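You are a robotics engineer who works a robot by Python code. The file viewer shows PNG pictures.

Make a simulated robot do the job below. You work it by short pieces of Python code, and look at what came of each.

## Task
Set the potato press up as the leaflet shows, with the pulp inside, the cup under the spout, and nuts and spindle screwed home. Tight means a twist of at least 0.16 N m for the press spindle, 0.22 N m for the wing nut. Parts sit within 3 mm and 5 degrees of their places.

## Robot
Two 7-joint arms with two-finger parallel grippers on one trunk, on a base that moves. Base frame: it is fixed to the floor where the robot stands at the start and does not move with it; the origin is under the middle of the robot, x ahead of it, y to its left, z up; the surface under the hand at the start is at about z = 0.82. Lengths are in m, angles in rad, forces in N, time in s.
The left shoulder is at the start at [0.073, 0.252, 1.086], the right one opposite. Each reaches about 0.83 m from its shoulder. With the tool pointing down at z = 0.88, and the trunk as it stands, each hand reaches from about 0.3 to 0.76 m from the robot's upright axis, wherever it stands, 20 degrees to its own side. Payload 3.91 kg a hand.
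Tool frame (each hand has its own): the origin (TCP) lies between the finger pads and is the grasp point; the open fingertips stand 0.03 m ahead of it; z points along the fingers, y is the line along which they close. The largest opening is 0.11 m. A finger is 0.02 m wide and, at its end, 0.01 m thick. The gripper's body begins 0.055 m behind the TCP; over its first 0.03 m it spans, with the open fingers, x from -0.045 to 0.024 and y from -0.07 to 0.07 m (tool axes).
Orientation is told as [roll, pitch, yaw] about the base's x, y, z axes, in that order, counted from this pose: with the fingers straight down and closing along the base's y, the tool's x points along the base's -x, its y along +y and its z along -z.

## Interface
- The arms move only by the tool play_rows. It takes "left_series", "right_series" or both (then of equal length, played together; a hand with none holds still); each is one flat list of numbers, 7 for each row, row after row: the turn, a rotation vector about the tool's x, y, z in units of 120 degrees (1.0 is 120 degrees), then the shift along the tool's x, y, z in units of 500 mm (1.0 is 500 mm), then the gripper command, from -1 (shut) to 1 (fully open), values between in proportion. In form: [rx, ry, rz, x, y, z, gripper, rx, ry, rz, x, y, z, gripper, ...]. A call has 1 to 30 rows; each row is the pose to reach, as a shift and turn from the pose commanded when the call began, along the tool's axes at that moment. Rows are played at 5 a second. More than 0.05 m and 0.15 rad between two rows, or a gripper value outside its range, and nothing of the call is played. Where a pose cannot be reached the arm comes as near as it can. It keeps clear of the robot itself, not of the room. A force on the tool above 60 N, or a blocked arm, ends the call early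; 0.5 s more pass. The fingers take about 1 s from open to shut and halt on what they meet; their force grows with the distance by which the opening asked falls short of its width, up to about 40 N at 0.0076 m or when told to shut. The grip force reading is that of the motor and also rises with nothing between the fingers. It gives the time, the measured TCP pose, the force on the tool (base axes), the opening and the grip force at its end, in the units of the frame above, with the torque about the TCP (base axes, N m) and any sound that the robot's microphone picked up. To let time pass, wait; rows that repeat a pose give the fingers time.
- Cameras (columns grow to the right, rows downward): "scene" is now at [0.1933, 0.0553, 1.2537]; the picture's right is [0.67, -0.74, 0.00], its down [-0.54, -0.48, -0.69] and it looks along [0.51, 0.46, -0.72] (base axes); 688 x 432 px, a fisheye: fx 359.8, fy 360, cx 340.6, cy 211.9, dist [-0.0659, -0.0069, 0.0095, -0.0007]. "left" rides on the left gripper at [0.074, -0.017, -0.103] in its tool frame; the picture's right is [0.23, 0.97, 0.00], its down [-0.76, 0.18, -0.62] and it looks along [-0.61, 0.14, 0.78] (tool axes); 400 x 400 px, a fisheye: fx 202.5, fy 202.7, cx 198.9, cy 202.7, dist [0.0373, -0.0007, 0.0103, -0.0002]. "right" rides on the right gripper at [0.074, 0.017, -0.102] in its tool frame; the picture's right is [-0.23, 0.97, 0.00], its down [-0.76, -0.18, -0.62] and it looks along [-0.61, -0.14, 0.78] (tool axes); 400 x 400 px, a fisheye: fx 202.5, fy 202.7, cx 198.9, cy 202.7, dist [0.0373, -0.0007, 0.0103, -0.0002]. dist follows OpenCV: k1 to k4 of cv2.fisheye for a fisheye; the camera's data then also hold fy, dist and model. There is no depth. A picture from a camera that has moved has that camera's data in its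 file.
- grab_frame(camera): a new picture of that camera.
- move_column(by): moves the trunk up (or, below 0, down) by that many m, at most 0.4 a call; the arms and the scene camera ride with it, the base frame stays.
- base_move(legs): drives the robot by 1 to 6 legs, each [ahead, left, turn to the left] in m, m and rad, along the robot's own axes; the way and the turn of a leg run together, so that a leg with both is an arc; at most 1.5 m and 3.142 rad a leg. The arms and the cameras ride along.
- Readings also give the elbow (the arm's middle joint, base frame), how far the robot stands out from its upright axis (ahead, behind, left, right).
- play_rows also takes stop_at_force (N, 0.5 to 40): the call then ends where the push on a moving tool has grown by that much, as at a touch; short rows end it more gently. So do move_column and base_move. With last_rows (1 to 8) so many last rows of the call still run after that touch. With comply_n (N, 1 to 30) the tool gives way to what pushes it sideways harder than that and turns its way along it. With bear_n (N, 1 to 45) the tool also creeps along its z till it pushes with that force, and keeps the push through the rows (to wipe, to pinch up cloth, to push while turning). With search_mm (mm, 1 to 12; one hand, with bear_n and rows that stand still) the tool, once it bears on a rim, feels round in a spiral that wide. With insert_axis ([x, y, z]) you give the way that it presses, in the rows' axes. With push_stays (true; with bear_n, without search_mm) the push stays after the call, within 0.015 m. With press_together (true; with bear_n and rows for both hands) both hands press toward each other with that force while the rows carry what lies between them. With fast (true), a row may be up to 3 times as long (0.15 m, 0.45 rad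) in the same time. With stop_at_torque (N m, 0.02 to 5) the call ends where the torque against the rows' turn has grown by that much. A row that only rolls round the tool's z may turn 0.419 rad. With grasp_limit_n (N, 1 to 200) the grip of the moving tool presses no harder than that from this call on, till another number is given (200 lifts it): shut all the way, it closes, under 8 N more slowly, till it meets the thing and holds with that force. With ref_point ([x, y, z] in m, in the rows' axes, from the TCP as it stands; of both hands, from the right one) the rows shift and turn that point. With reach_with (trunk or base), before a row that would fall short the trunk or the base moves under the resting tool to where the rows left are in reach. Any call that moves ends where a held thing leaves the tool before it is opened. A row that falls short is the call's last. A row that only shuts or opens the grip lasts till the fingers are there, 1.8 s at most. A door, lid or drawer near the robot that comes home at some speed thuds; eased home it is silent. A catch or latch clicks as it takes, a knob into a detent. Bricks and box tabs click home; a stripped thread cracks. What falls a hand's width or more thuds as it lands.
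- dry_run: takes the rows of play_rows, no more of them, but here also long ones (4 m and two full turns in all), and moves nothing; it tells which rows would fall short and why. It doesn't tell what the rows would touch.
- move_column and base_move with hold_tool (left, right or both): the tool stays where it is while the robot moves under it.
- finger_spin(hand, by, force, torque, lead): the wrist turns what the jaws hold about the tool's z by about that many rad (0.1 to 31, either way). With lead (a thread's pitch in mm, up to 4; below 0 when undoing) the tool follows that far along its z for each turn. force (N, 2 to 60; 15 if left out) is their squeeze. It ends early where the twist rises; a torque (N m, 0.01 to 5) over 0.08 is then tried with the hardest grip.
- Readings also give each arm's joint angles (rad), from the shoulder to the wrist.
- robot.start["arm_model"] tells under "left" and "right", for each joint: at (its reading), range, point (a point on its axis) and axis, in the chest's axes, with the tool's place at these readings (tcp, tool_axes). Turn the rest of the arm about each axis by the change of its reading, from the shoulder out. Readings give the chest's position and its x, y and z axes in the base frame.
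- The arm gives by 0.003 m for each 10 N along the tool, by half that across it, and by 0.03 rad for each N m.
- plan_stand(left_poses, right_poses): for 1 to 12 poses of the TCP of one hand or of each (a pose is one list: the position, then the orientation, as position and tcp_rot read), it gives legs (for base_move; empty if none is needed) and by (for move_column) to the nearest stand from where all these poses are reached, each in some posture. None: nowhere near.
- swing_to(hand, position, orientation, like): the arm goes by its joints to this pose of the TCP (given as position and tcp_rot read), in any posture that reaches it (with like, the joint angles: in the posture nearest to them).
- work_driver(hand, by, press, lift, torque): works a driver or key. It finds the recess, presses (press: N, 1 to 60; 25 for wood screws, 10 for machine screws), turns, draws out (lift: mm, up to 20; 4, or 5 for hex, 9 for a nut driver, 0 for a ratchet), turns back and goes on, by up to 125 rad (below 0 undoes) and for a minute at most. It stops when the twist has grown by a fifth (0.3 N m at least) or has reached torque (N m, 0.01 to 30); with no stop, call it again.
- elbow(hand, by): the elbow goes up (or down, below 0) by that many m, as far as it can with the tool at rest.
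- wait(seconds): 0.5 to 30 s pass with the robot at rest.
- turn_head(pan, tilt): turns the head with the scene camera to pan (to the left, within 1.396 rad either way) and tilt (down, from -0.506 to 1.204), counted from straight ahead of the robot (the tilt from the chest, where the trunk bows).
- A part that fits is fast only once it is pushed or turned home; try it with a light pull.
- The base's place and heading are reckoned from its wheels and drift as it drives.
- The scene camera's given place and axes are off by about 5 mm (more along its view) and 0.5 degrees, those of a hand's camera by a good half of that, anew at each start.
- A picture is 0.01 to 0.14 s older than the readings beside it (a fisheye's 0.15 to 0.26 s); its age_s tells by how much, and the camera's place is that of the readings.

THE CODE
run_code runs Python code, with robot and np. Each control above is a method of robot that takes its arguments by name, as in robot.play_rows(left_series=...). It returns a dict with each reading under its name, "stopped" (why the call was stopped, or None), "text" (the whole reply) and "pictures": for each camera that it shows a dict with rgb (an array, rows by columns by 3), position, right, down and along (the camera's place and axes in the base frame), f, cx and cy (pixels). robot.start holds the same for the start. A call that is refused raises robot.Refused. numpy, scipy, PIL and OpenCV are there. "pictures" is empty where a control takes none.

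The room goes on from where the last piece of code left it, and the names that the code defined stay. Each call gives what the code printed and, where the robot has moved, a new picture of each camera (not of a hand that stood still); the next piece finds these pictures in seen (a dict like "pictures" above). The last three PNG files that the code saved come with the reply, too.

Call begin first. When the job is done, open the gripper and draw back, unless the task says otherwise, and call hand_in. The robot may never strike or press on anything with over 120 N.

Request:
begin()

```text
The code runs in /workdir/runs/start0.
time_s: 0.0
left_position: [0.3334, 0.3918, 1.1417]
left_tcp_rot: [0.0, -0.001, 0.002]
left_contact_force: [-0.2, 0.2, 0.2]
left_torque: [-0.02, -0.02, -0.01]
left_opening: 0.11
left_grasp_force: 0.0
left_joint angles: [0.77, 2.19, 0.206, 2.051, 2.321, -1.653, 0.506]
left_elbow: [0.0558, 0.5178, 1.2871]
right_position: [0.361, 0.064, 1.1157]
right_tcp_rot: [0.002, 0.002, 0.002]
right_contact_force: [-0.1, 0.9, -0.1]
right_torque: [0.01, 0.01, 0.01]
right_opening: 0.1099
right_grasp_force: 0.1
right_joint angles: [2.342, -0.031, -1.122, 1.644, -1.279, 1.977, -1.351]
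right_elbow: [0.3922, -0.217, 1.1758]
trunk travel left (down, up): [-0.35, 0.164]
robot x, y, heading: [0.001, 0.0027, -0.001]
stands out: [0.457, 0.306, 0.6, 0.315]
chest position: [0.0557, 0.0001, 1.0957]
chest axes: [[0.8595, 0.0, -0.5112], [0.0, 1.0, 0.0], [0.5112, 0.0, 0.8595]]
head pan, tilt: [0.733, 0.81]
at 0 s; pictures: scene, right, left
```

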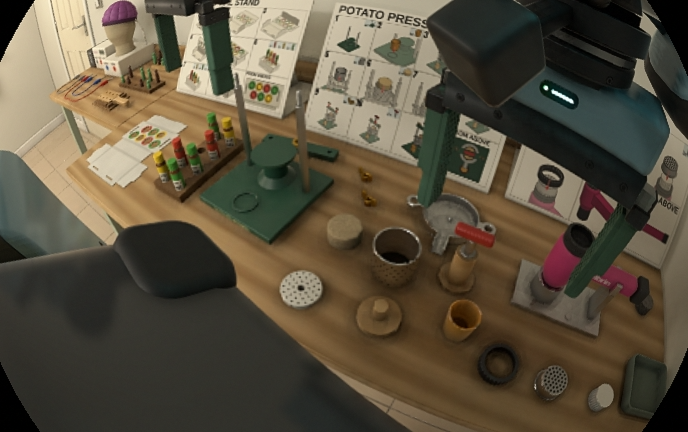

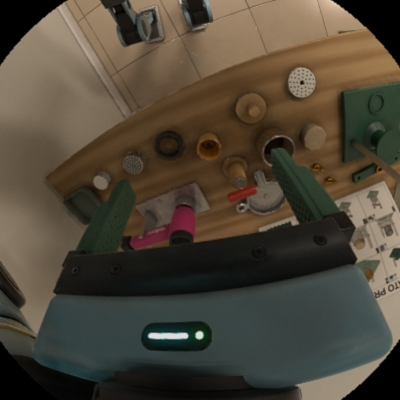

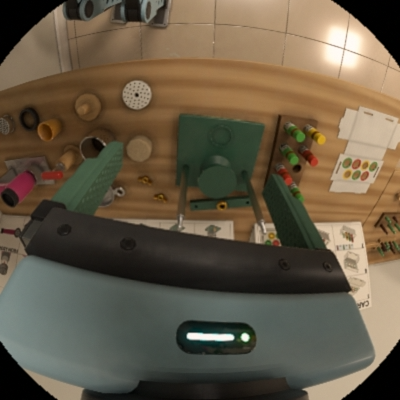

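```python
import cv2, json
from PIL import Image
s=robot.start
for k,v in s.items():
    if k!='pictures': print(k, v if k!='text' else '')
for k,p in s['pictures'].items():
    print(k,{a:b for a,b in p.items() if a!='rgb'})
def save(img,name,box=None,k=2):
    if isinstance(img,dict): img=img['rgb']
    im=Image.fromarray(np.asarray(img).astype(np.uint8))
    if box: im=im.crop(box)
    im=im.resize((int(im.width*k),int(im.height*k)),Image.LANCZOS); im.save(name)
save(s['pictures']['scene'],'a.png',(190,0,540,360),3.5)
```

```text
stopped None
text 
time_s 0.0
left_position [0.3334, 0.3918, 1.1417]
left_tcp_rot [0.0, -0.001, 0.002]
left_contact_force [-0.2, 0.2, 0.2]
left_torque [-0.02, -0.02, -0.01]
left_opening 0.11
left_grasp_force 0.0
left_joint angles [0.77, 2.19, 0.206, 2.051, 2.321, -1.653, 0.506]
left_elbow [0.0558, 0.5178, 1.2871]
right_position [0.361, 0.064, 1.1157]
right_tcp_rot [0.002, 0.002, 0.002]
right_contact_force [-0.1, 0.9, -0.1]
right_torque [0.01, 0.01, 0.01]
right_opening 0.1099
right_grasp_force 0.1
right_joint angles [2.342, -0.031, -1.122, 1.644, -1.279, 1.977, -1.351]
right_elbow [0.3922, -0.217, 1.1758]
trunk travel left (down, up) [-0.35, 0.164]
robot x, y, heading [0.001, 0.0027, -0.001]
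stands out [0.457, 0.306, 0.6, 0.315]
chest position [0.0557, 0.0001, 1.0957]
chest axes [[0.8595, 0.0, -0.5112], [0.0, 1.0, 0.0], [0.5112, 0.0, 0.8595]]
head pan, tilt [0.733, 0.81]
arm_model {'left': {'at': [0.76969, 2.19021, 0.20525, 2.05146, 2.32111, -1.65213, 0.50562], 'range': [[-1.15192, 2.96706], [-0.40143, 2.56563], [-2.56563, 2.56563], [0.03491, 2.51327], [-2.86234, 2.86234], [-2.00713, 2.00713], [-3.00197, 3.00197]], 'point': [[0.02, 0.182, 0.0], [0.02, 0.252, 0.0], [-0.0203, 0.3333, 0.0416], [-0.0968, 0.5194, 0.1628], [-0.0298, 0.4921, 0.2358], [0.118, 0.3916, 0.3438], [0.1462, 0.3916, 0.2965]], 'axis': [[0.0, -1.0, 0.0], [0.7181, 0.0, 0.6959], [0.404, -0.8142, -0.4169], [0.701, 0.5684, -0.4307], [-0.7079, 0.4814, -0.5169], [-0.4148, -0.8756, -0.2474], [-0.5124, 0.0, 0.8587]], 'slides': [False, False, False, False, False, False, False], 'tcp': [0.2154, 0.3916, 0.1806], 'tool_axes': [[-0.8587, -0.0016, -0.5124], [-0.0013, 1.0, -0.0009], [0.5124, 0.0, -0.8587]]}, 'right': {'at': [2.3431, -0.03124, -1.1226, 1.64497, -1.27968, 1.97833, -1.35088], 'range': [[-1.15192, 2.96706], [-0.40143, 2.56563], [-2.56563, 2.56563], [0.03491, 2.51327], [-2.86234, 2.86234], [-2.00713, 2.00713], [-3.00197, 3.00197]], 'point': [[0.02, -0.182, 0.0], [0.02, -0.252, 0.0], [0.0915, -0.2489, 0.0696], [0.2486, -0.2146, 0.2408], [0.2325, -0.1236, 0.2858], [0.1542, 0.0636, 0.3355], [0.1823, 0.0636, 0.2883]], 'axis': [[0.0, -1.0, 0.0], [0.6977, 0.0, -0.7164], [0.716, 0.0312, 0.6974], [-0.6191, -0.4331, 0.655], [-0.3746, 0.896, 0.2384], [-0.8388, -0.218, -0.4988], [0.5111, 0.0001, -0.8595]], 'slides': [False, False, False, False, False, False, False], 'tcp': [0.2513, 0.0636, 0.1722], 'tool_axes': [[-0.8595, 0.0002, -0.5111], [0.0001, 1.0, 0.0001], [0.5111, 0.0001, -0.8595]]}}
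scene {'position': array([0.1933, 0.0553, 1.2537]), 'right': array([ 0.6689, -0.7434,  0.    ]), 'down': array([-0.5383, -0.4844, -0.6896]), 'along': array([ 0.5126,  0.4613, -0.7242]), 'f': 359.8, 'cx': 340.6, 'cy': 211.9, 'fy': 360.0, 'dist': array([-0.0659, -0.0069,  0.0095, -0.0007]), 'model': 'fisheye', 'age_s': 0.229}
right {'position': array([0.2867, 0.0792, 1.2181]), 'right': array([0.2264, 0.974 , 0.0011]), 'down': array([ 0.7616, -0.1777,  0.6232]), 'along': array([ 0.6072, -0.1401, -0.782 ]), 'f': 202.5, 'cx': 198.9, 'cy': 202.7, 'fy': 202.7, 'dist': array([ 0.0373, -0.0007,  0.0103, -0.0002]), 'model': 'fisheye', 'age_s': 0.235}
left {'position': array([0.26  , 0.372 , 1.2426]), 'right': array([-2.290e-01,  9.735e-01,  4.000e-04]), 'down': array([0.7612, 0.1787, 0.6234]), 'along': array([ 0.6068,  0.143 , -0.7819]), 'f': 202.5, 'cx': 198.9, 'cy': 202.7, 'fy': 202.7, 'dist': array([ 0.0373, -0.0007,  0.0103, -0.0002]), 'model': 'fisheye', 'age_s': 0.21}
at 0 s; pictures: a.png
```

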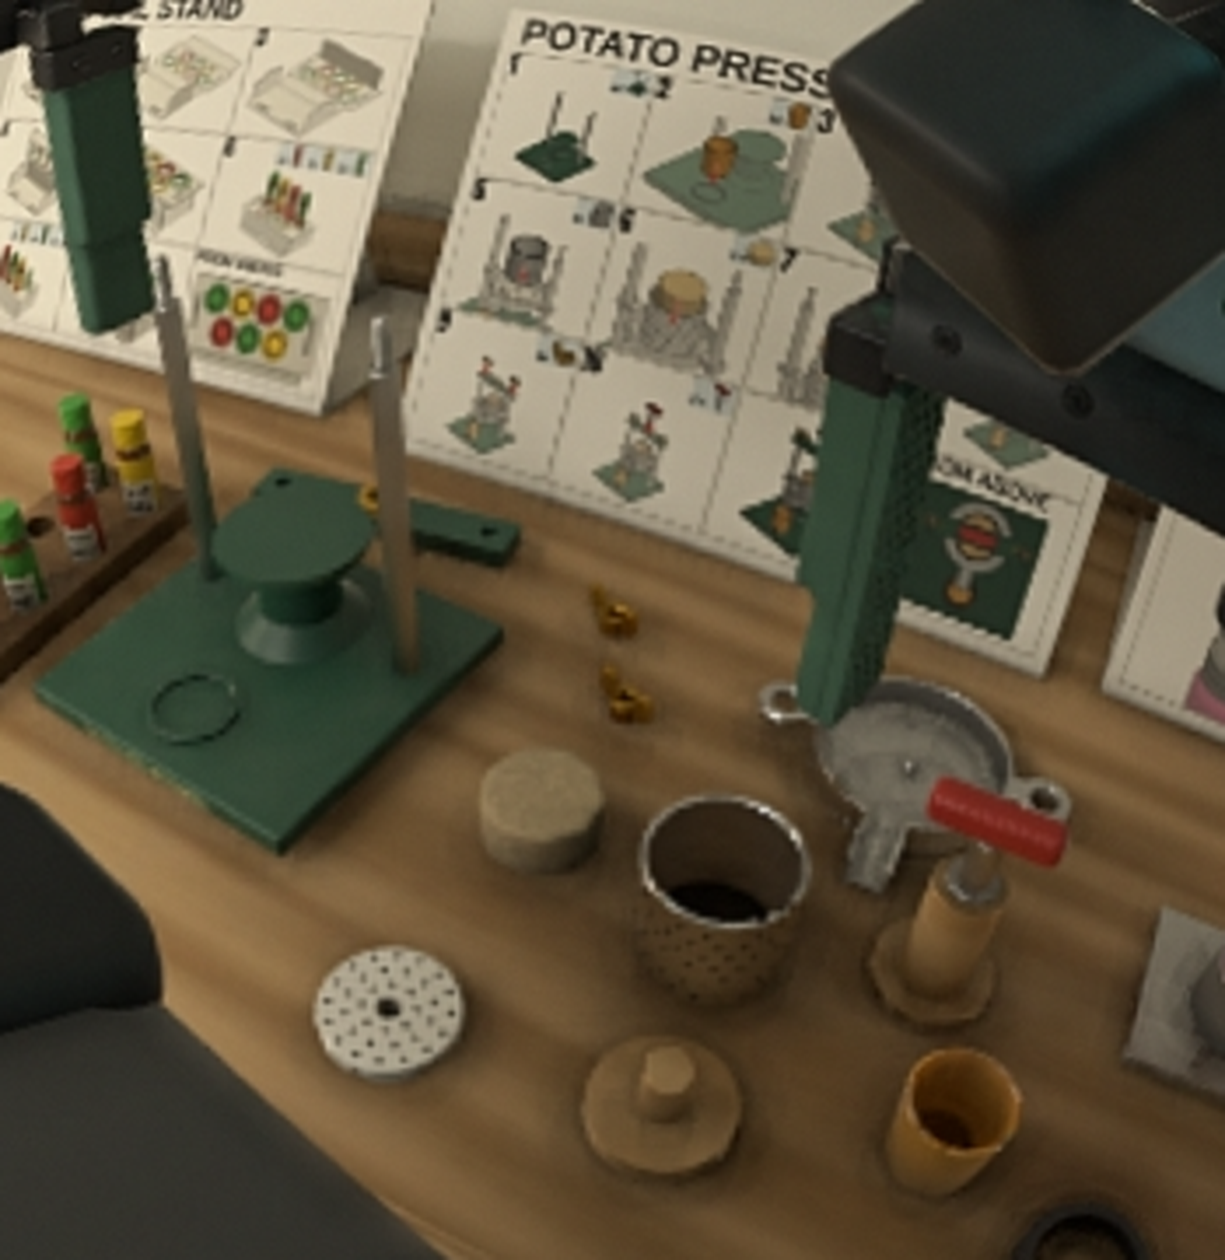

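```python
from scipy.spatial.transform import Rotation as Rot
import time
R0=np.diag([-1.,1,-1])
def rpy2R(r): return Rot.from_euler('xyz',r).as_matrix()@R0
def R2rpy(R): return Rot.from_matrix(R@R0).as_euler('xyz')
ST={'last':robot.start}
GR={'left':1.0,'right':1.0}
def upd(r):
    if 'left_position' in r: ST['last']=r
    return r
def pose(h):
    r=ST['last']; return np.array(r[h+'_position'],float), rpy2R(r[h+'_tcp_rot'])
def g_of(w): return float(np.clip(w/0.11*2-1,-1,1))
def rep(r,h=None):
    for hh in ([h] if h else ['left','right']):
        print(hh,'p',r[hh+'_position'],'rot',r[hh+'_tcp_rot'],'F',r[hh+'_contact_force'],'T',r[hh+'_torque'],'open',r[hh+'_opening'],'gf',r[hh+'_grasp_force'])
    ex={k:v for k,v in r.items() if not k.startswith(('left_','right_')) and k not in ('text','pictures','time_s','trunk travel left (down, up)','robot x, y, heading','stands out','chest position','chest axes','head pan, tilt','arm_model') and v is not None}
    print('  t',r.get('time_s'),ex)
def rows_for(h,way,step=0.03,astep=0.12,hold=0):
    # way: list of (pos,R,grip)
    p0,Rr=pose(h); rows=[]; pp,RR=p0,Rr; g0=GR[h]
    for (p,R,g) in way:
        p=np.array(p,float) if p is not None else pp; R=RR if R is None else R; g=g0 if g is None else g
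        rv=Rot.from_matrix(RR.T@R).as_rotvec()
        n=max(1,int(np.ceil(np.linalg.norm(p-pp)/step-1e-6)),int(np.ceil(np.linalg.norm(rv)/astep-1e-6)))
        for i in range(1,n+1):
            t=i/n; pi=pp+(p-pp)*t; Ri=RR@Rot.from_rotvec(rv*t).as_matrix()
            rows.append(list(Rot.from_matrix(Rr.T@Ri).as_rotvec()/np.radians(120))+list(Rr.T@(pi-p0)/0.5)+[g])
        pp,RR,g0=p,R,g
    for i in range(hold): rows.append(rows[-1])
    return rows
def flat(rows): return [float(x) for r in rows for x in r]
def path(h,way,step=0.03,astep=0.12,hold=0,quiet=False,**kw):
    rows=rows_for(h,way,step,astep,hold)
    assert len(rows)<=30, len(rows)
    r=upd(robot.play_rows(**{h+'_series':flat(rows)},**kw)); GR[h]=rows[-1][-1]
    if not quiet: rep(r,h)
    return r
def mv(h,p=None,R=None,g=None,**kw): return path(h,[(p,R,g)],**kw)
def rel(h,d,**kw): return mv(h,pose(h)[0]+np.array(d,float),**kw)
def dry(h,way,**kw):
    r=robot.dry_run(**{h+'_series':flat(rows_for(h,way,**kw))}); print(r['text']); return r
def KD(c): return np.array([[c['f'],0,c['cx']],[0,c['fy'],c['cy']],[0,0,1.]]), np.array(c['dist'],float)
def CR(c): return np.stack([c['right'],c['down'],c['along']],1).astype(float)
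def proj(c,P):
    P=np.asarray(P,float); q=(P.reshape(-1,3)-c['position'])@CR(c)
    r=np.hypot(q[:,0],q[:,1])+1e-12; th=np.arctan2(r,q[:,2]); k=c['dist']
    td=th*(1+k[0]*th**2+k[1]*th**4+k[2]*th**6+k[3]*th**8)
    return np.stack([c['f']*td*q[:,0]/r+c['cx'],c['fy']*td*q[:,1]/r+c['cy']],1).reshape(P.shape[:-1]+(2,))
def ray(c,uv):
    x=(uv[0]-c['cx'])/c['f']; y=(uv[1]-c['cy'])/c['fy']; td=np.hypot(x,y)+1e-12; k=c['dist']; th=td
    for i in range(20): th=td/(1+k[0]*th**2+k[1]*th**4+k[2]*th**6+k[3]*th**8)
    return CR(c)@np.array([np.sin(th)*x/td,np.sin(th)*y/td,np.cos(th)])
def onz(c,uv,z):
    d=ray(c,uv); return c['position']+d*(z-c['position'][2])/d[2]
def tri(obs):
    A=np.zeros((3,3)); b=np.zeros(3)
    for c,uv in obs:
        d=ray(c,uv); M=np.eye(3)-np.outer(d,d); A+=M; b+=M@c['position']
    P=np.linalg.solve(A,b); return P,[np.round(proj(c,P)-uv,1).tolist() for c,uv in obs]
def look(c,P,fov=0.5,n=900,up=(0,0,1)):
    # virtual pinhole view toward P
    z=np.array(P,float)-c['position']; z/=np.linalg.norm(z); x=np.cross(z,up); x/=np.linalg.norm(x); y=np.cross(z,x)
    t=np.tan(fov/2); u=np.linspace(-t,t,n); U,V=np.meshgrid(u,u)
    uv=proj(c,c['position']+z+U[...,None]*x+V[...,None]*y).astype(np.float32)
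    return cv2.remap(c['rgb'],uv[...,0],uv[...,1],cv2.INTER_CUBIC)
def ortho(c,cx,cy,z,half=0.1,n=900,grid=0.02):
    # top view on plane z: up=+x, left=+y
    u=np.linspace(half,-half,n); Y,X=np.meshgrid(cy+u,cx+u)
    uv=proj(c,np.stack([X,Y,np.full_like(X,z)],-1)).astype(np.float32)
    im=cv2.remap(c['rgb'],uv[...,0],uv[...,1],cv2.INTER_CUBIC)
    if grid:
        for v in np.arange(np.ceil((cx-half)/grid),np.floor((cx+half)/grid)+1)*grid:
            r=int(round((cx+half-v)/(2*half)*(n-1))); cv2.line(im,(0,r),(14,r),(0,255,255),1); cv2.putText(im,'%.3f'%v,(16,r+4),0,0.4,(0,255,255),1)
        for v in np.arange(np.ceil((cy-half)/grid),np.floor((cy+half)/grid)+1)*grid:
            r=int(round((cy+half-v)/(2*half)*(n-1))); cv2.line(im,(r,0),(r,14),(0,255,255),1); cv2.putText(im,'%.3f'%v,(r-18,28),0,0.4,(0,255,255),1)
    return im
def grab(cam):
    r=robot.grab_frame(camera=cam); return r['pictures'][cam]
S0=robot.start['pictures']
r=mv('right',[0.36,-0.2,1.14])
print(r['text'])
r=upd(robot.turn_head(pan=0.35,tilt=0.6))
print(r['text'])
c=grab('scene'); save(c,'a.png',k=2)
```

```text
right p [0.3595, 0.0293, 1.1188] rot [0.002, 0.002, 0.002] F [1.0, 0.0, -0.4] T [-0.01, -0.05, 0.02] open 0.1099 gf 0.0
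  t 0.9 {'right hand out of reach, approached as far as the arm can': "row 2 (row 2: the arm would meet the robot's body; short by 0.025 m and 0.0 rad)", "right joints allow a turn about the tool's z of": [0.175, -1.571]}
time_s: 0.9
left_position: [0.3334, 0.3929, 1.1411]
left_tcp_rot: [0.0, -0.001, 0.002]
left_contact_force: [-0.4, -0.1, -0.1]
left_torque: [0.03, 0.01, 0.02]
left_opening: 0.11
left_grasp_force: 0.0
left_joint angles: [0.773, 2.194, 0.209, 2.046, 2.325, -1.658, 0.503]
left_elbow: [0.0573, 0.5191, 1.285]
right_position: [0.3595, 0.0293, 1.1188]
right_tcp_rot: [0.002, 0.002, 0.002]
right_contact_force: [1.0, 0.0, -0.4]
right_torque: [-0.01, -0.05, 0.02]
right_opening: 0.1099
right_grasp_force: 0.0
right_joint angles: [2.409, 0.096, -1.169, 1.738, -1.183, 1.922, -1.368]
right_elbow: [0.3879, -0.2558, 1.1906]
right hand out of reach, approached as far as the arm can: row 2 (row 2: the arm would meet the robot's body; short by 0.025 m and 0.0 rad)
right joints allow a turn about the tool's z of: [0.175, -1.571]
trunk travel left (down, up): [-0.35, 0.164]
robot x, y, heading: [0.001, 0.0028, -0.001]
stands out: [0.457, 0.307, 0.6, 0.321]
chest position: [0.0562, 0.0011, 1.0931]
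chest axes: [[0.858, -0.0002, -0.5137], [-0.0001, 1.0, -0.0004], [0.5137, 0.0004, 0.858]]
head pan, tilt: [0.733, 0.81]
time_s: 2.1
left_position: [0.3329, 0.3904, 1.1415]
left_tcp_rot: [0.0, -0.001, 0.002]
left_contact_force: [0.1, -0.8, 0.2]
left_torque: [-0.06, -0.03, 0.0]
left_opening: 0.11
left_grasp_force: 0.0
left_joint angles: [0.773, 2.192, 0.209, 2.046, 2.325, -1.658, 0.504]
left_elbow: [0.0573, 0.5191, 1.285]
right_position: [0.3595, 0.029, 1.1188]
right_tcp_rot: [0.002, 0.002, 0.002]
right_contact_force: [0.3, 1.3, 0.2]
right_torque: [-0.01, 0.0, 0.0]
right_opening: 0.1099
right_grasp_force: 0.0
right_joint angles: [2.409, 0.094, -1.169, 1.738, -1.183, 1.923, -1.368]
right_elbow: [0.3879, -0.2558, 1.1906]
trunk travel left (down, up): [-0.35, 0.164]
robot x, y, heading: [0.001, 0.0027, -0.001]
stands out: [0.457, 0.307, 0.599, 0.321]
chest position: [0.0561, 0.0006, 1.0931]
chest axes: [[0.858, 0.0, -0.5137], [0.0, 1.0, 0.0], [0.5137, 0.0, 0.858]]
head pan, tilt: [0.353, 0.6]
at 2 s; pictures: scene, right, a.png
```

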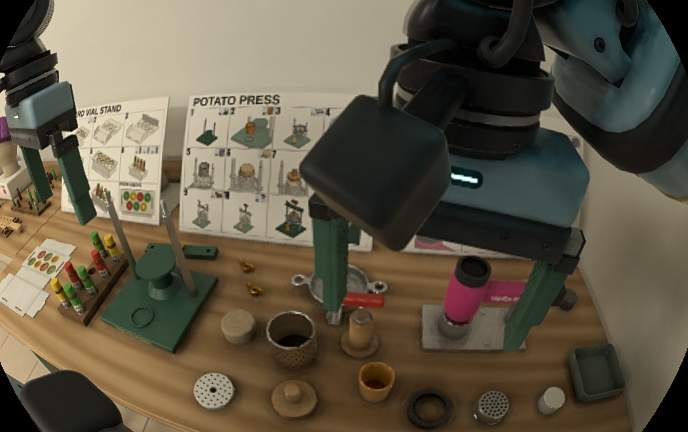

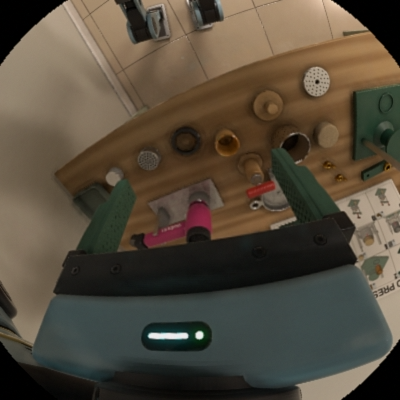

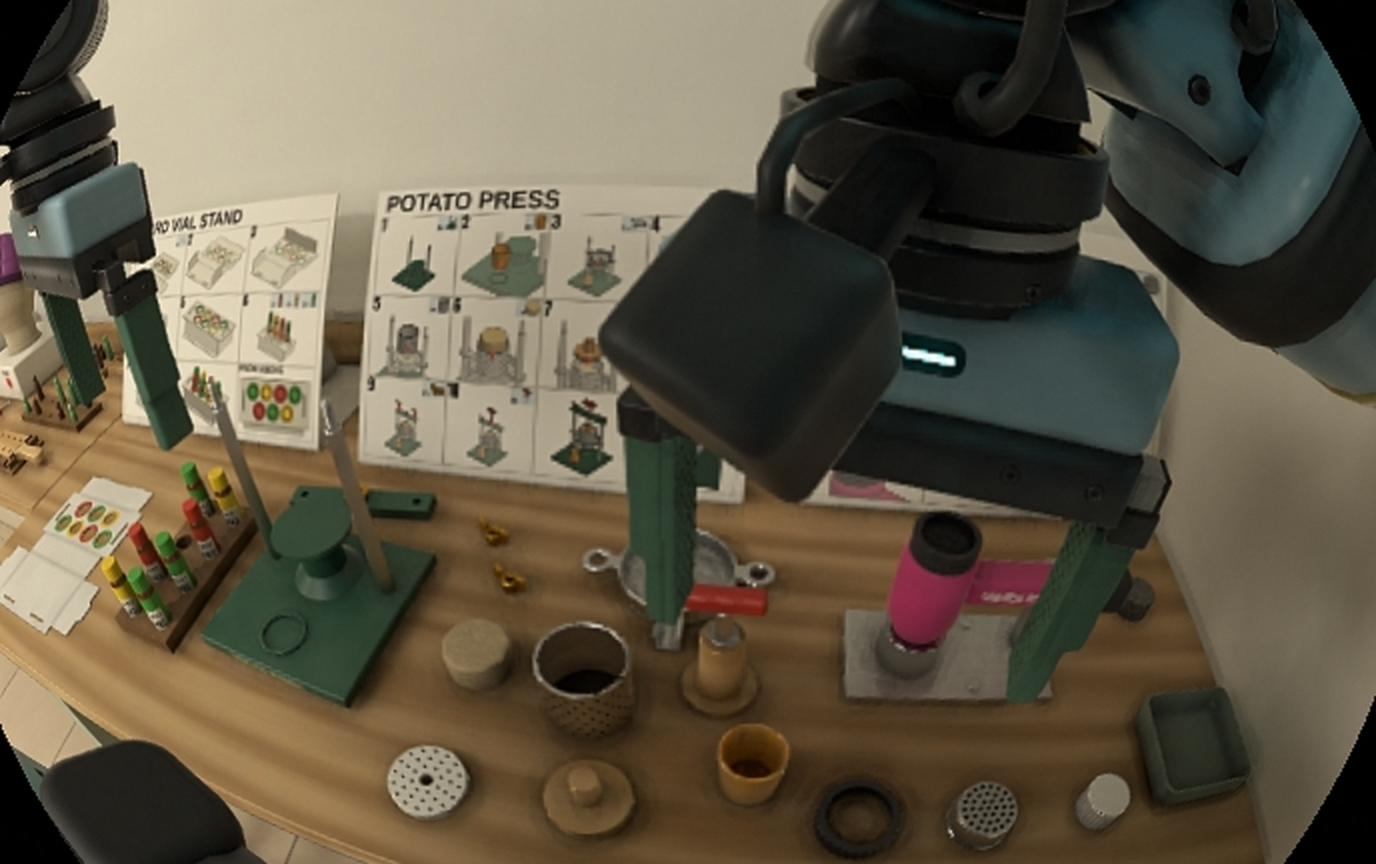

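```python
c1=c
for n,uv,z in [('tableR1',(577,262),.82),('tableR2',(607,345),.82),('tableR3',(630,420),.82),('edge1',(150,420),.82),('edge2',(35,343),.82),('leafBL',(180,231),.82),('leafBR',(372,251),.82),('disc',(214,390),.825),('plunger',(294,398),.83),('cup',(377,373),.87),('pulp',(238,323),.85),('basket',(291,331),.885),('nut1',(247,267),.825),('nut2',(255,290),.825),('spindlebase',(360,343),.825),('ring',(142,317),.832),('postR',(193,294),.832),('postL',(137,278),.832)]:
    print(n,onz(c1,uv,z).round(3))
cr=seen['right']
print('floor/wall', onz(cr,(135,122),0).round(3), onz(cr,(62,30),0).round(3))
Image.fromarray(ortho(S0['scene'],0.42,0.2,0.82,half=0.35,n=1100,grid=0.05)).save('a.png')
Image.fromarray(ortho(S0['left'],0.42,0.3,0.82,half=0.35,n=1100,grid=0.05)).save('b.png')
Image.fromarray(ortho(cr,0.3,0.0,0.82,half=0.5,n=1000,grid=0.05)).save('c.png')
```

```text
tableR1 [ 0.831 -0.295  0.82 ]
tableR2 [ 0.604 -0.334  0.82 ]
tableR3 [ 0.444 -0.375  0.82 ]
edge1 [0.257 0.331 0.82 ]
edge2 [0.21  0.658 0.82 ]
leafBL [0.641 0.568 0.82 ]
leafBR [0.731 0.156 0.82 ]
disc [0.354 0.27  0.825]
plunger [0.392 0.161 0.83 ]
cup [0.446 0.067 0.87 ]
pulp [0.464 0.286 0.85 ]
basket [0.462 0.191 0.885]
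nut1 [0.6   0.356 0.825]
nut2 [0.555 0.312 0.825]
spindlebase [0.515 0.11  0.825]
ring [0.404 0.461 0.832]
postR [0.494 0.405 0.832]
postL [0.472 0.542 0.832]
floor/wall [ 0.519 -0.42   0.   ] [-0.198 -0.662  0.   ]
at 2 s; pictures: a.png, b.png, c.png
```

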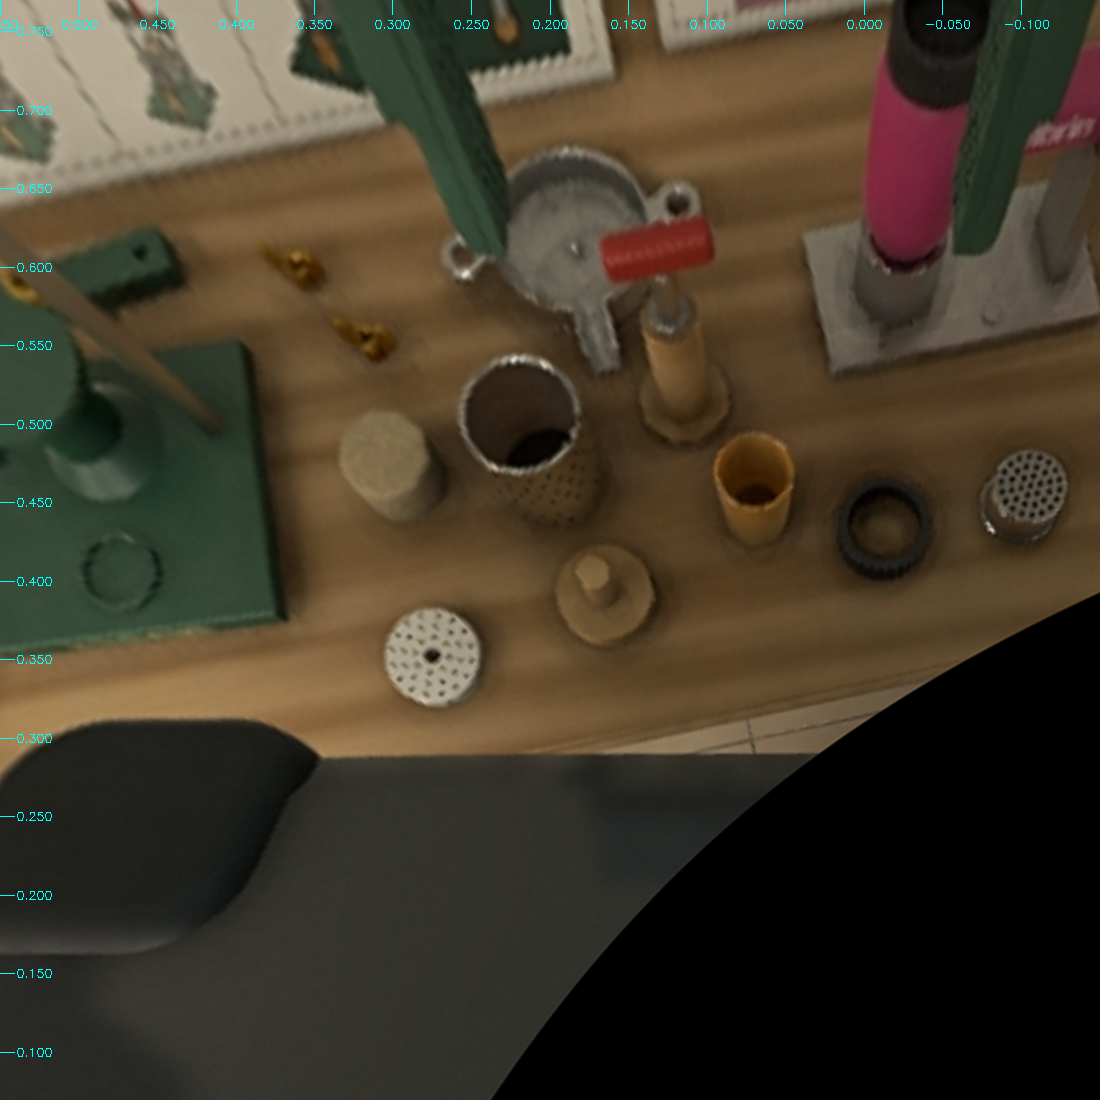

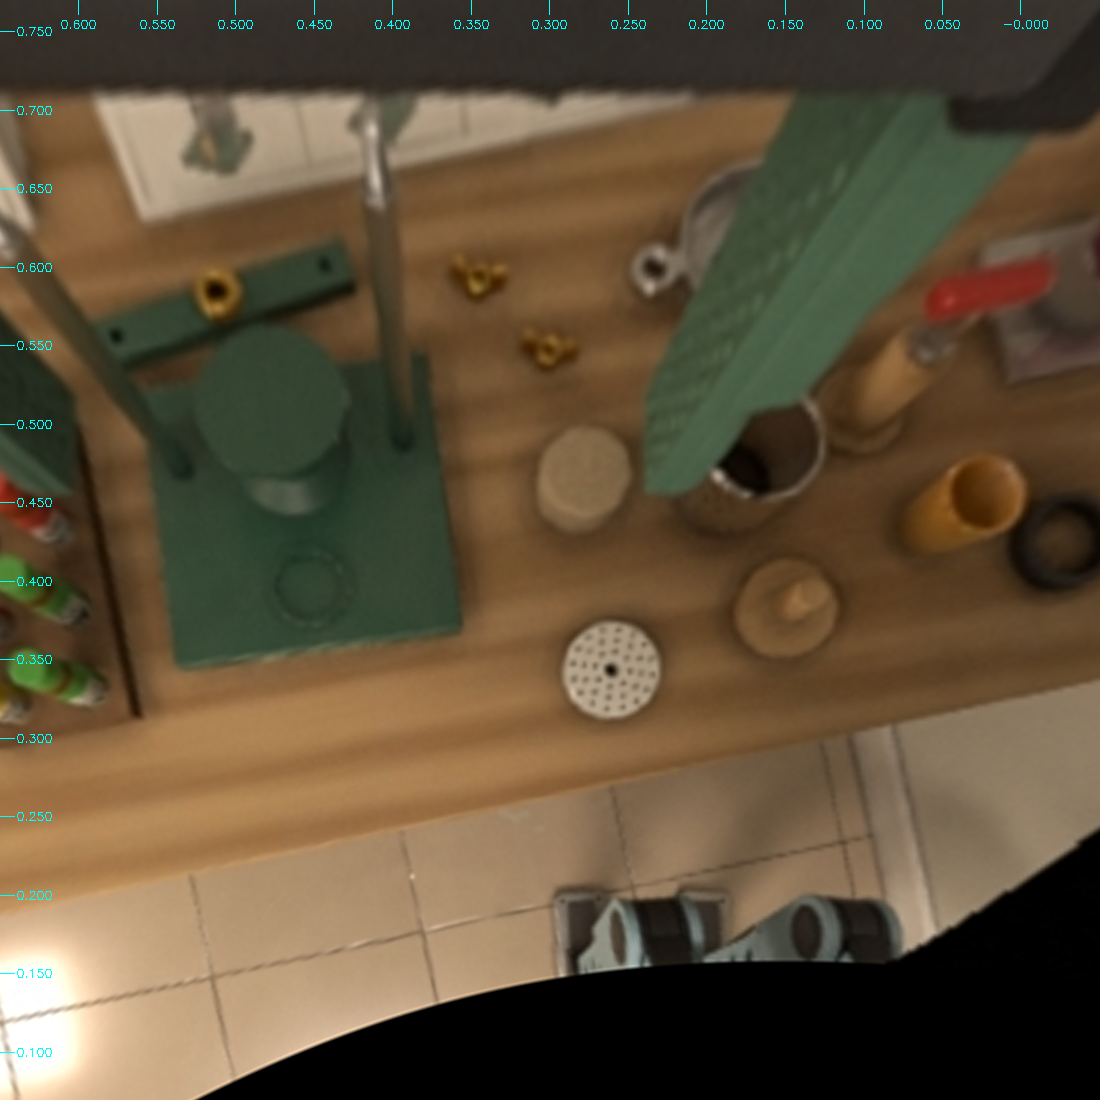

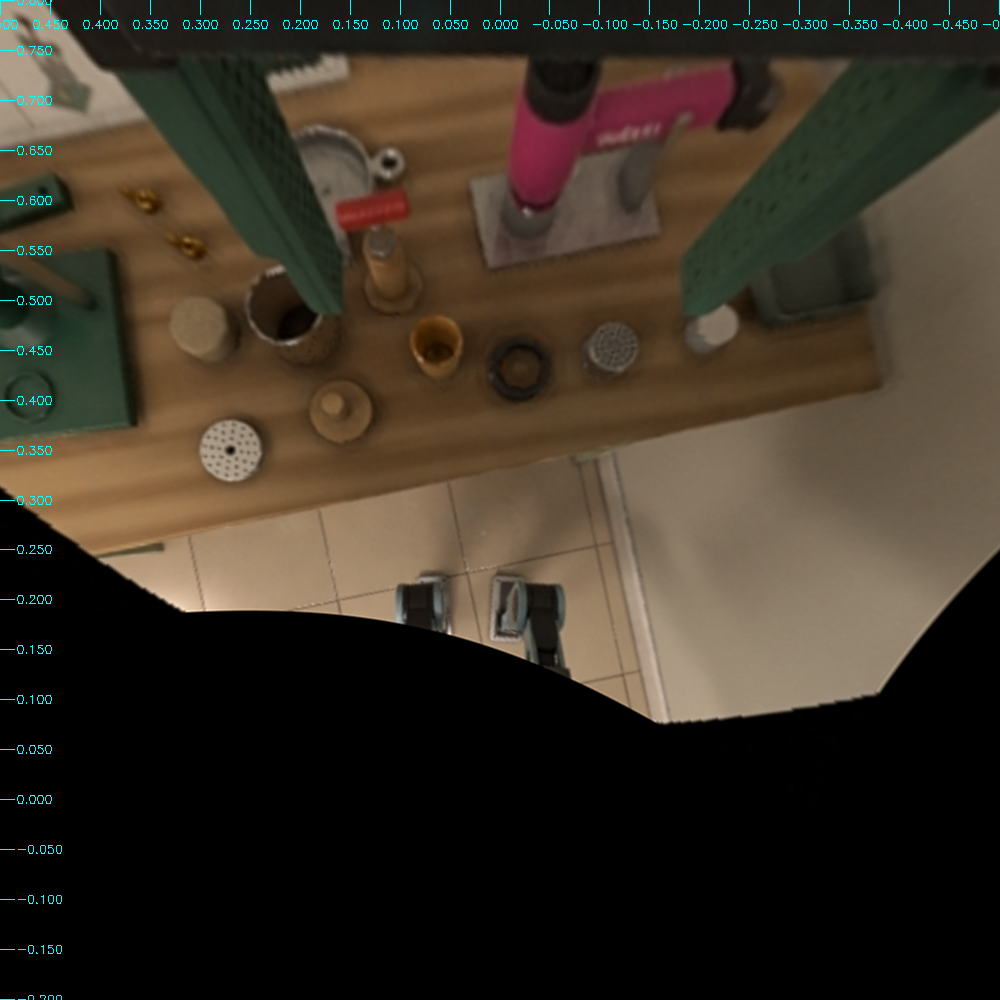

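```python
print(tri([(S0['scene'],(301,288)),(S0['left'],(136.5,95)),(S0['right'],(302,82)),(c1,(213.5,389.5)),(cr,(316.5,81.5))]))
for p in [[0.45,-0.15,1.1],[0.42,-0.12,1.02],[0.45,-0.1,1.15]]:
    print(p); dry('right',[(p,None,None)])
```

```text
(array([0.34675268, 0.26446332, 0.8344945 ]), [[0.8, 1.1], [-0.7, 2.6], [-0.1, 0.2], [-1.0, 2.9], [1.5, -0.4]])
[0.45, -0.15, 1.1]
every row is in reach
[0.42, -0.12, 1.02]
every row is in reach
[0.45, -0.1, 1.15]
every row is in reach
at 2 s; pictures: scene
```

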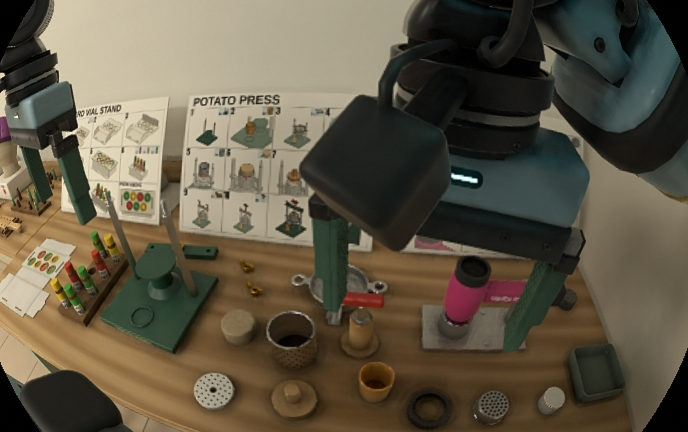

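```python
print('postR top',tri([(S0['scene'],(298,91)),(c1,(163,200)),(S0['left'],(180,229))]))
print('postL top',tri([(S0['scene'],(236,73)),(c1,(106,191)),(S0['left'],(267,233))]))
print('handle',tri([(S0['scene'],(475,234)),(c1,(362,300)),(S0['right'],(243,193)),(S0['left'],(53,175))]))
P=[[0.475,0.47,1.13,0,0,0.13],[0.475,0.47,1.13,0,0,-1.4],[0.585,0.51,0.85,0,0,-1.2],[0.62,0.18,0.86,0,0,0],[0.44,0.06,0.87,0,0,0],[0.345,0.265,0.85,0,0,0],[0.4,0.45,0.88,0,0,0]]
print(robot.plan_stand(left_poses=P)['text'])
save(S0['left'],'a.png',k=3)
```

```text
postR top (array([0.48648068, 0.39526488, 1.02789238]), [[1.5, -0.1], [-1.8, 2.1], [-0.2, 1.5]])
postL top (array([0.47417409, 0.53854862, 1.02298779]), [[0.2, 1.0], [-1.4, 2.0], [-0.7, 3.1]])
handle (array([0.5085925 , 0.11084839, 0.92645665]), [[0.9, 1.1], [-1.0, 2.3], [0.8, -0.5], [-0.6, 2.0]])
legs: [[0.075, 0.075, 0.0]]
by: 0.1
at 2 s; pictures: scene, a.png
```

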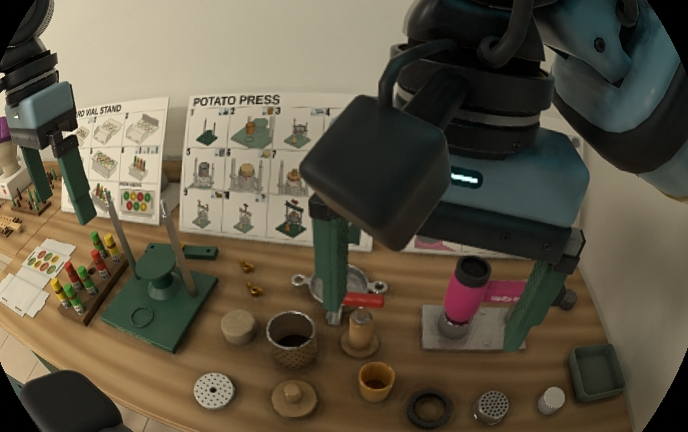

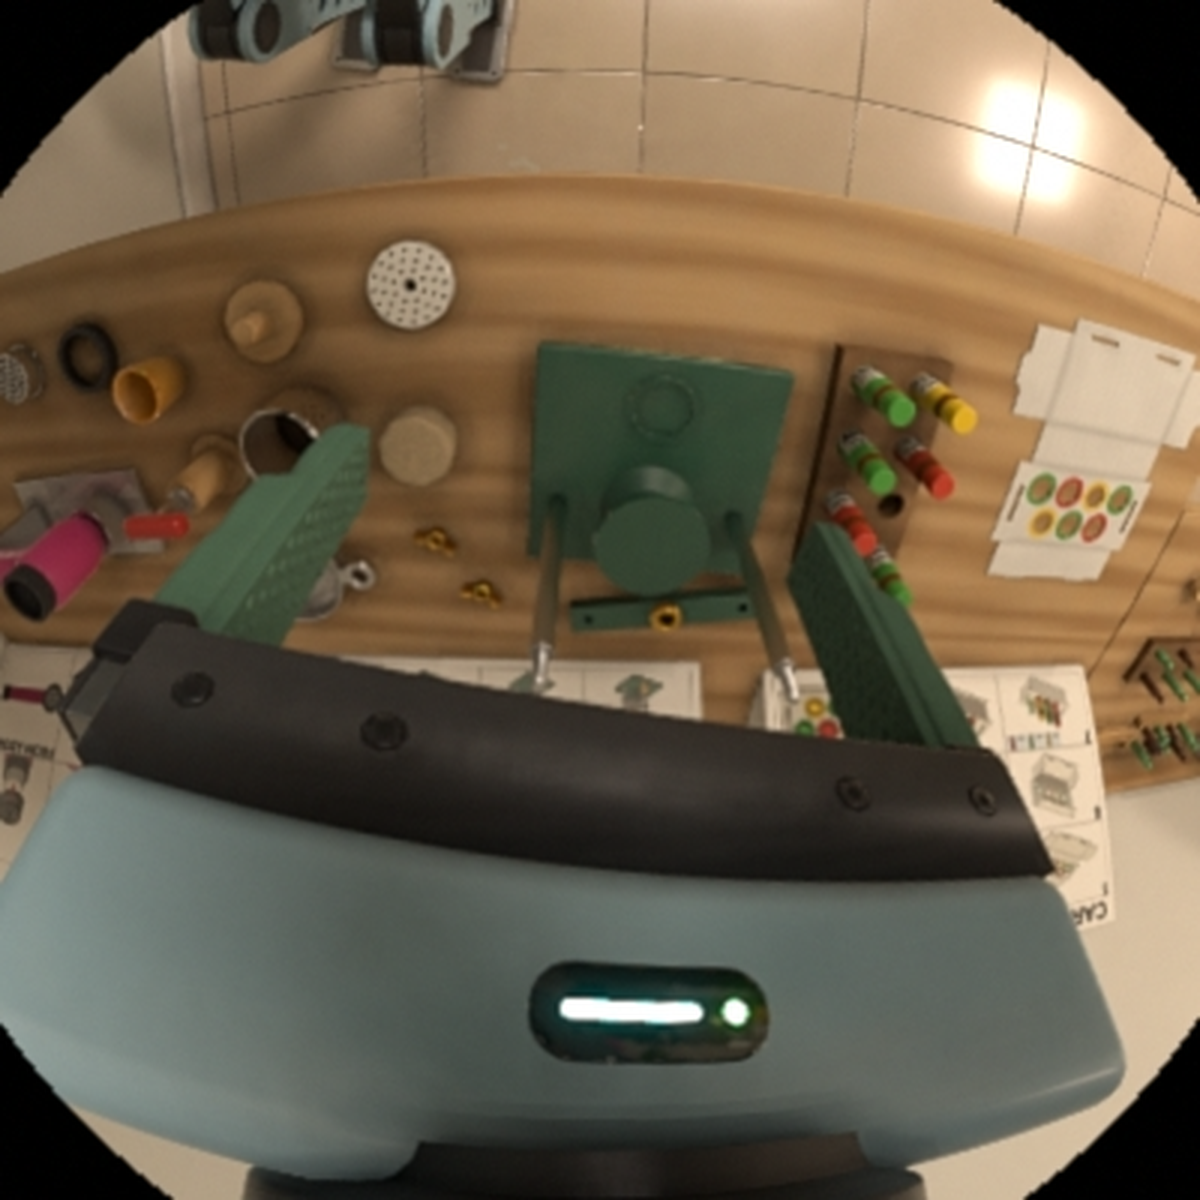

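```python
r=upd(robot.base_move(legs=[[0.0,0.2,0.2]])); print(r['text'])
p,R=pose('right')
hd=r['robot x, y, heading']; Rb=Rot.from_euler('z',hd[2]).as_matrix()
tgt=np.array([hd[0],hd[1],0])+Rb@np.array([0.46,-0.25,1.12]); print(tgt)
dry('right',[(p+Rb@[0.06,-0.04,0],None,None),(tgt,None,None)])
```

```text
time_s: 4.6
left_position: [0.2328, 0.6447, 1.1421]
left_tcp_rot: [0.0, -0.002, 0.195]
left_contact_force: [0.1, -0.3, -0.3]
left_torque: [-0.01, 0.0, 0.02]
left_opening: 0.11
left_grasp_force: 0.2
left_joint angles: [0.773, 2.194, 0.209, 2.046, 2.327, -1.658, 0.504]
left_elbow: [-0.0613, 0.7172, 1.2837]
right_position: [0.3283, 0.2931, 1.1197]
right_tcp_rot: [0.001, 0.001, 0.193]
right_contact_force: [0.0, -0.1, 0.1]
right_torque: [0.01, -0.03, 0.02]
right_opening: 0.1099
right_grasp_force: 0.2
right_joint angles: [2.409, 0.094, -1.169, 1.738, -1.183, 1.923, -1.368]
right_elbow: [0.413, 0.0219, 1.1921]
trunk travel left (down, up): [-0.347, 0.167]
robot x, y, heading: [-0.0195, 0.1982, 0.196]
stands out: [0.457, 0.307, 0.598, 0.322]
chest position: [0.0347, 0.2083, 1.0951]
chest axes: [[0.8417, 0.1662, -0.5137], [-0.1933, 0.9811, 0.0008], [0.5042, 0.0986, 0.858]]
head pan, tilt: [0.353, 0.6]
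[0.48037944 0.04257049 1.12      ]
every row is in reach
at 5 s; pictures: scene, right, left
```

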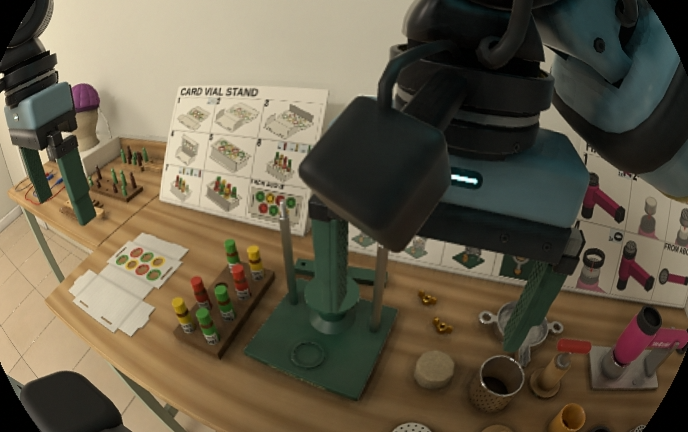

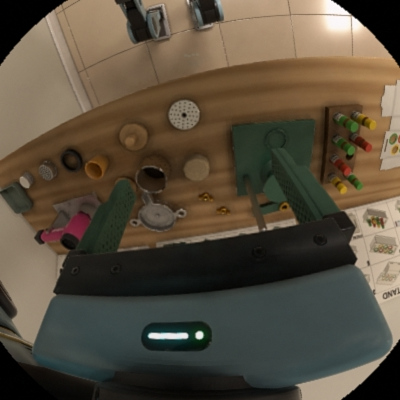

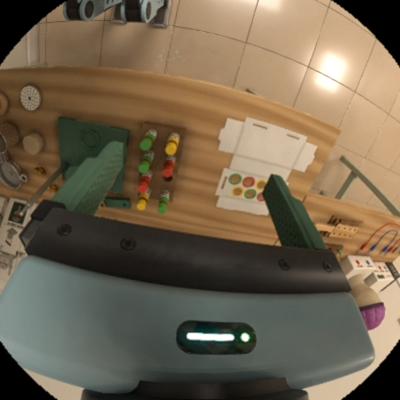

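```python
r=path('right',[(p+Rb@[0.06,-0.04,0],None,None),(tgt,None,None)]); print(r['right_elbow'],r['right_joint angles'])
r=upd(robot.turn_head(pan=0.0,tilt=0.55))
c2=grab('scene'); save(c2,'a.png',k=2)
Image.fromarray(look(c2,[0.73,0.36,0.93],fov=0.85,n=1400)).save('b.png')
```

```text
right p [0.4815, 0.0447, 1.1213] rot [0.003, 0.001, 0.195] F [0.0, 0.5, 0.2] T [-0.03, 0.02, -0.03] open 0.1099 gf 0.1
  t 7.3 {"right joints allow a turn about the tool's z of": [5.236, -0.873]}
[0.3576, -0.214, 1.1947] [2.569, 0.838, -1.475, 1.785, -1.155, 1.916, -2.105]
at 8 s; pictures: scene, right, a.png, b.png
```

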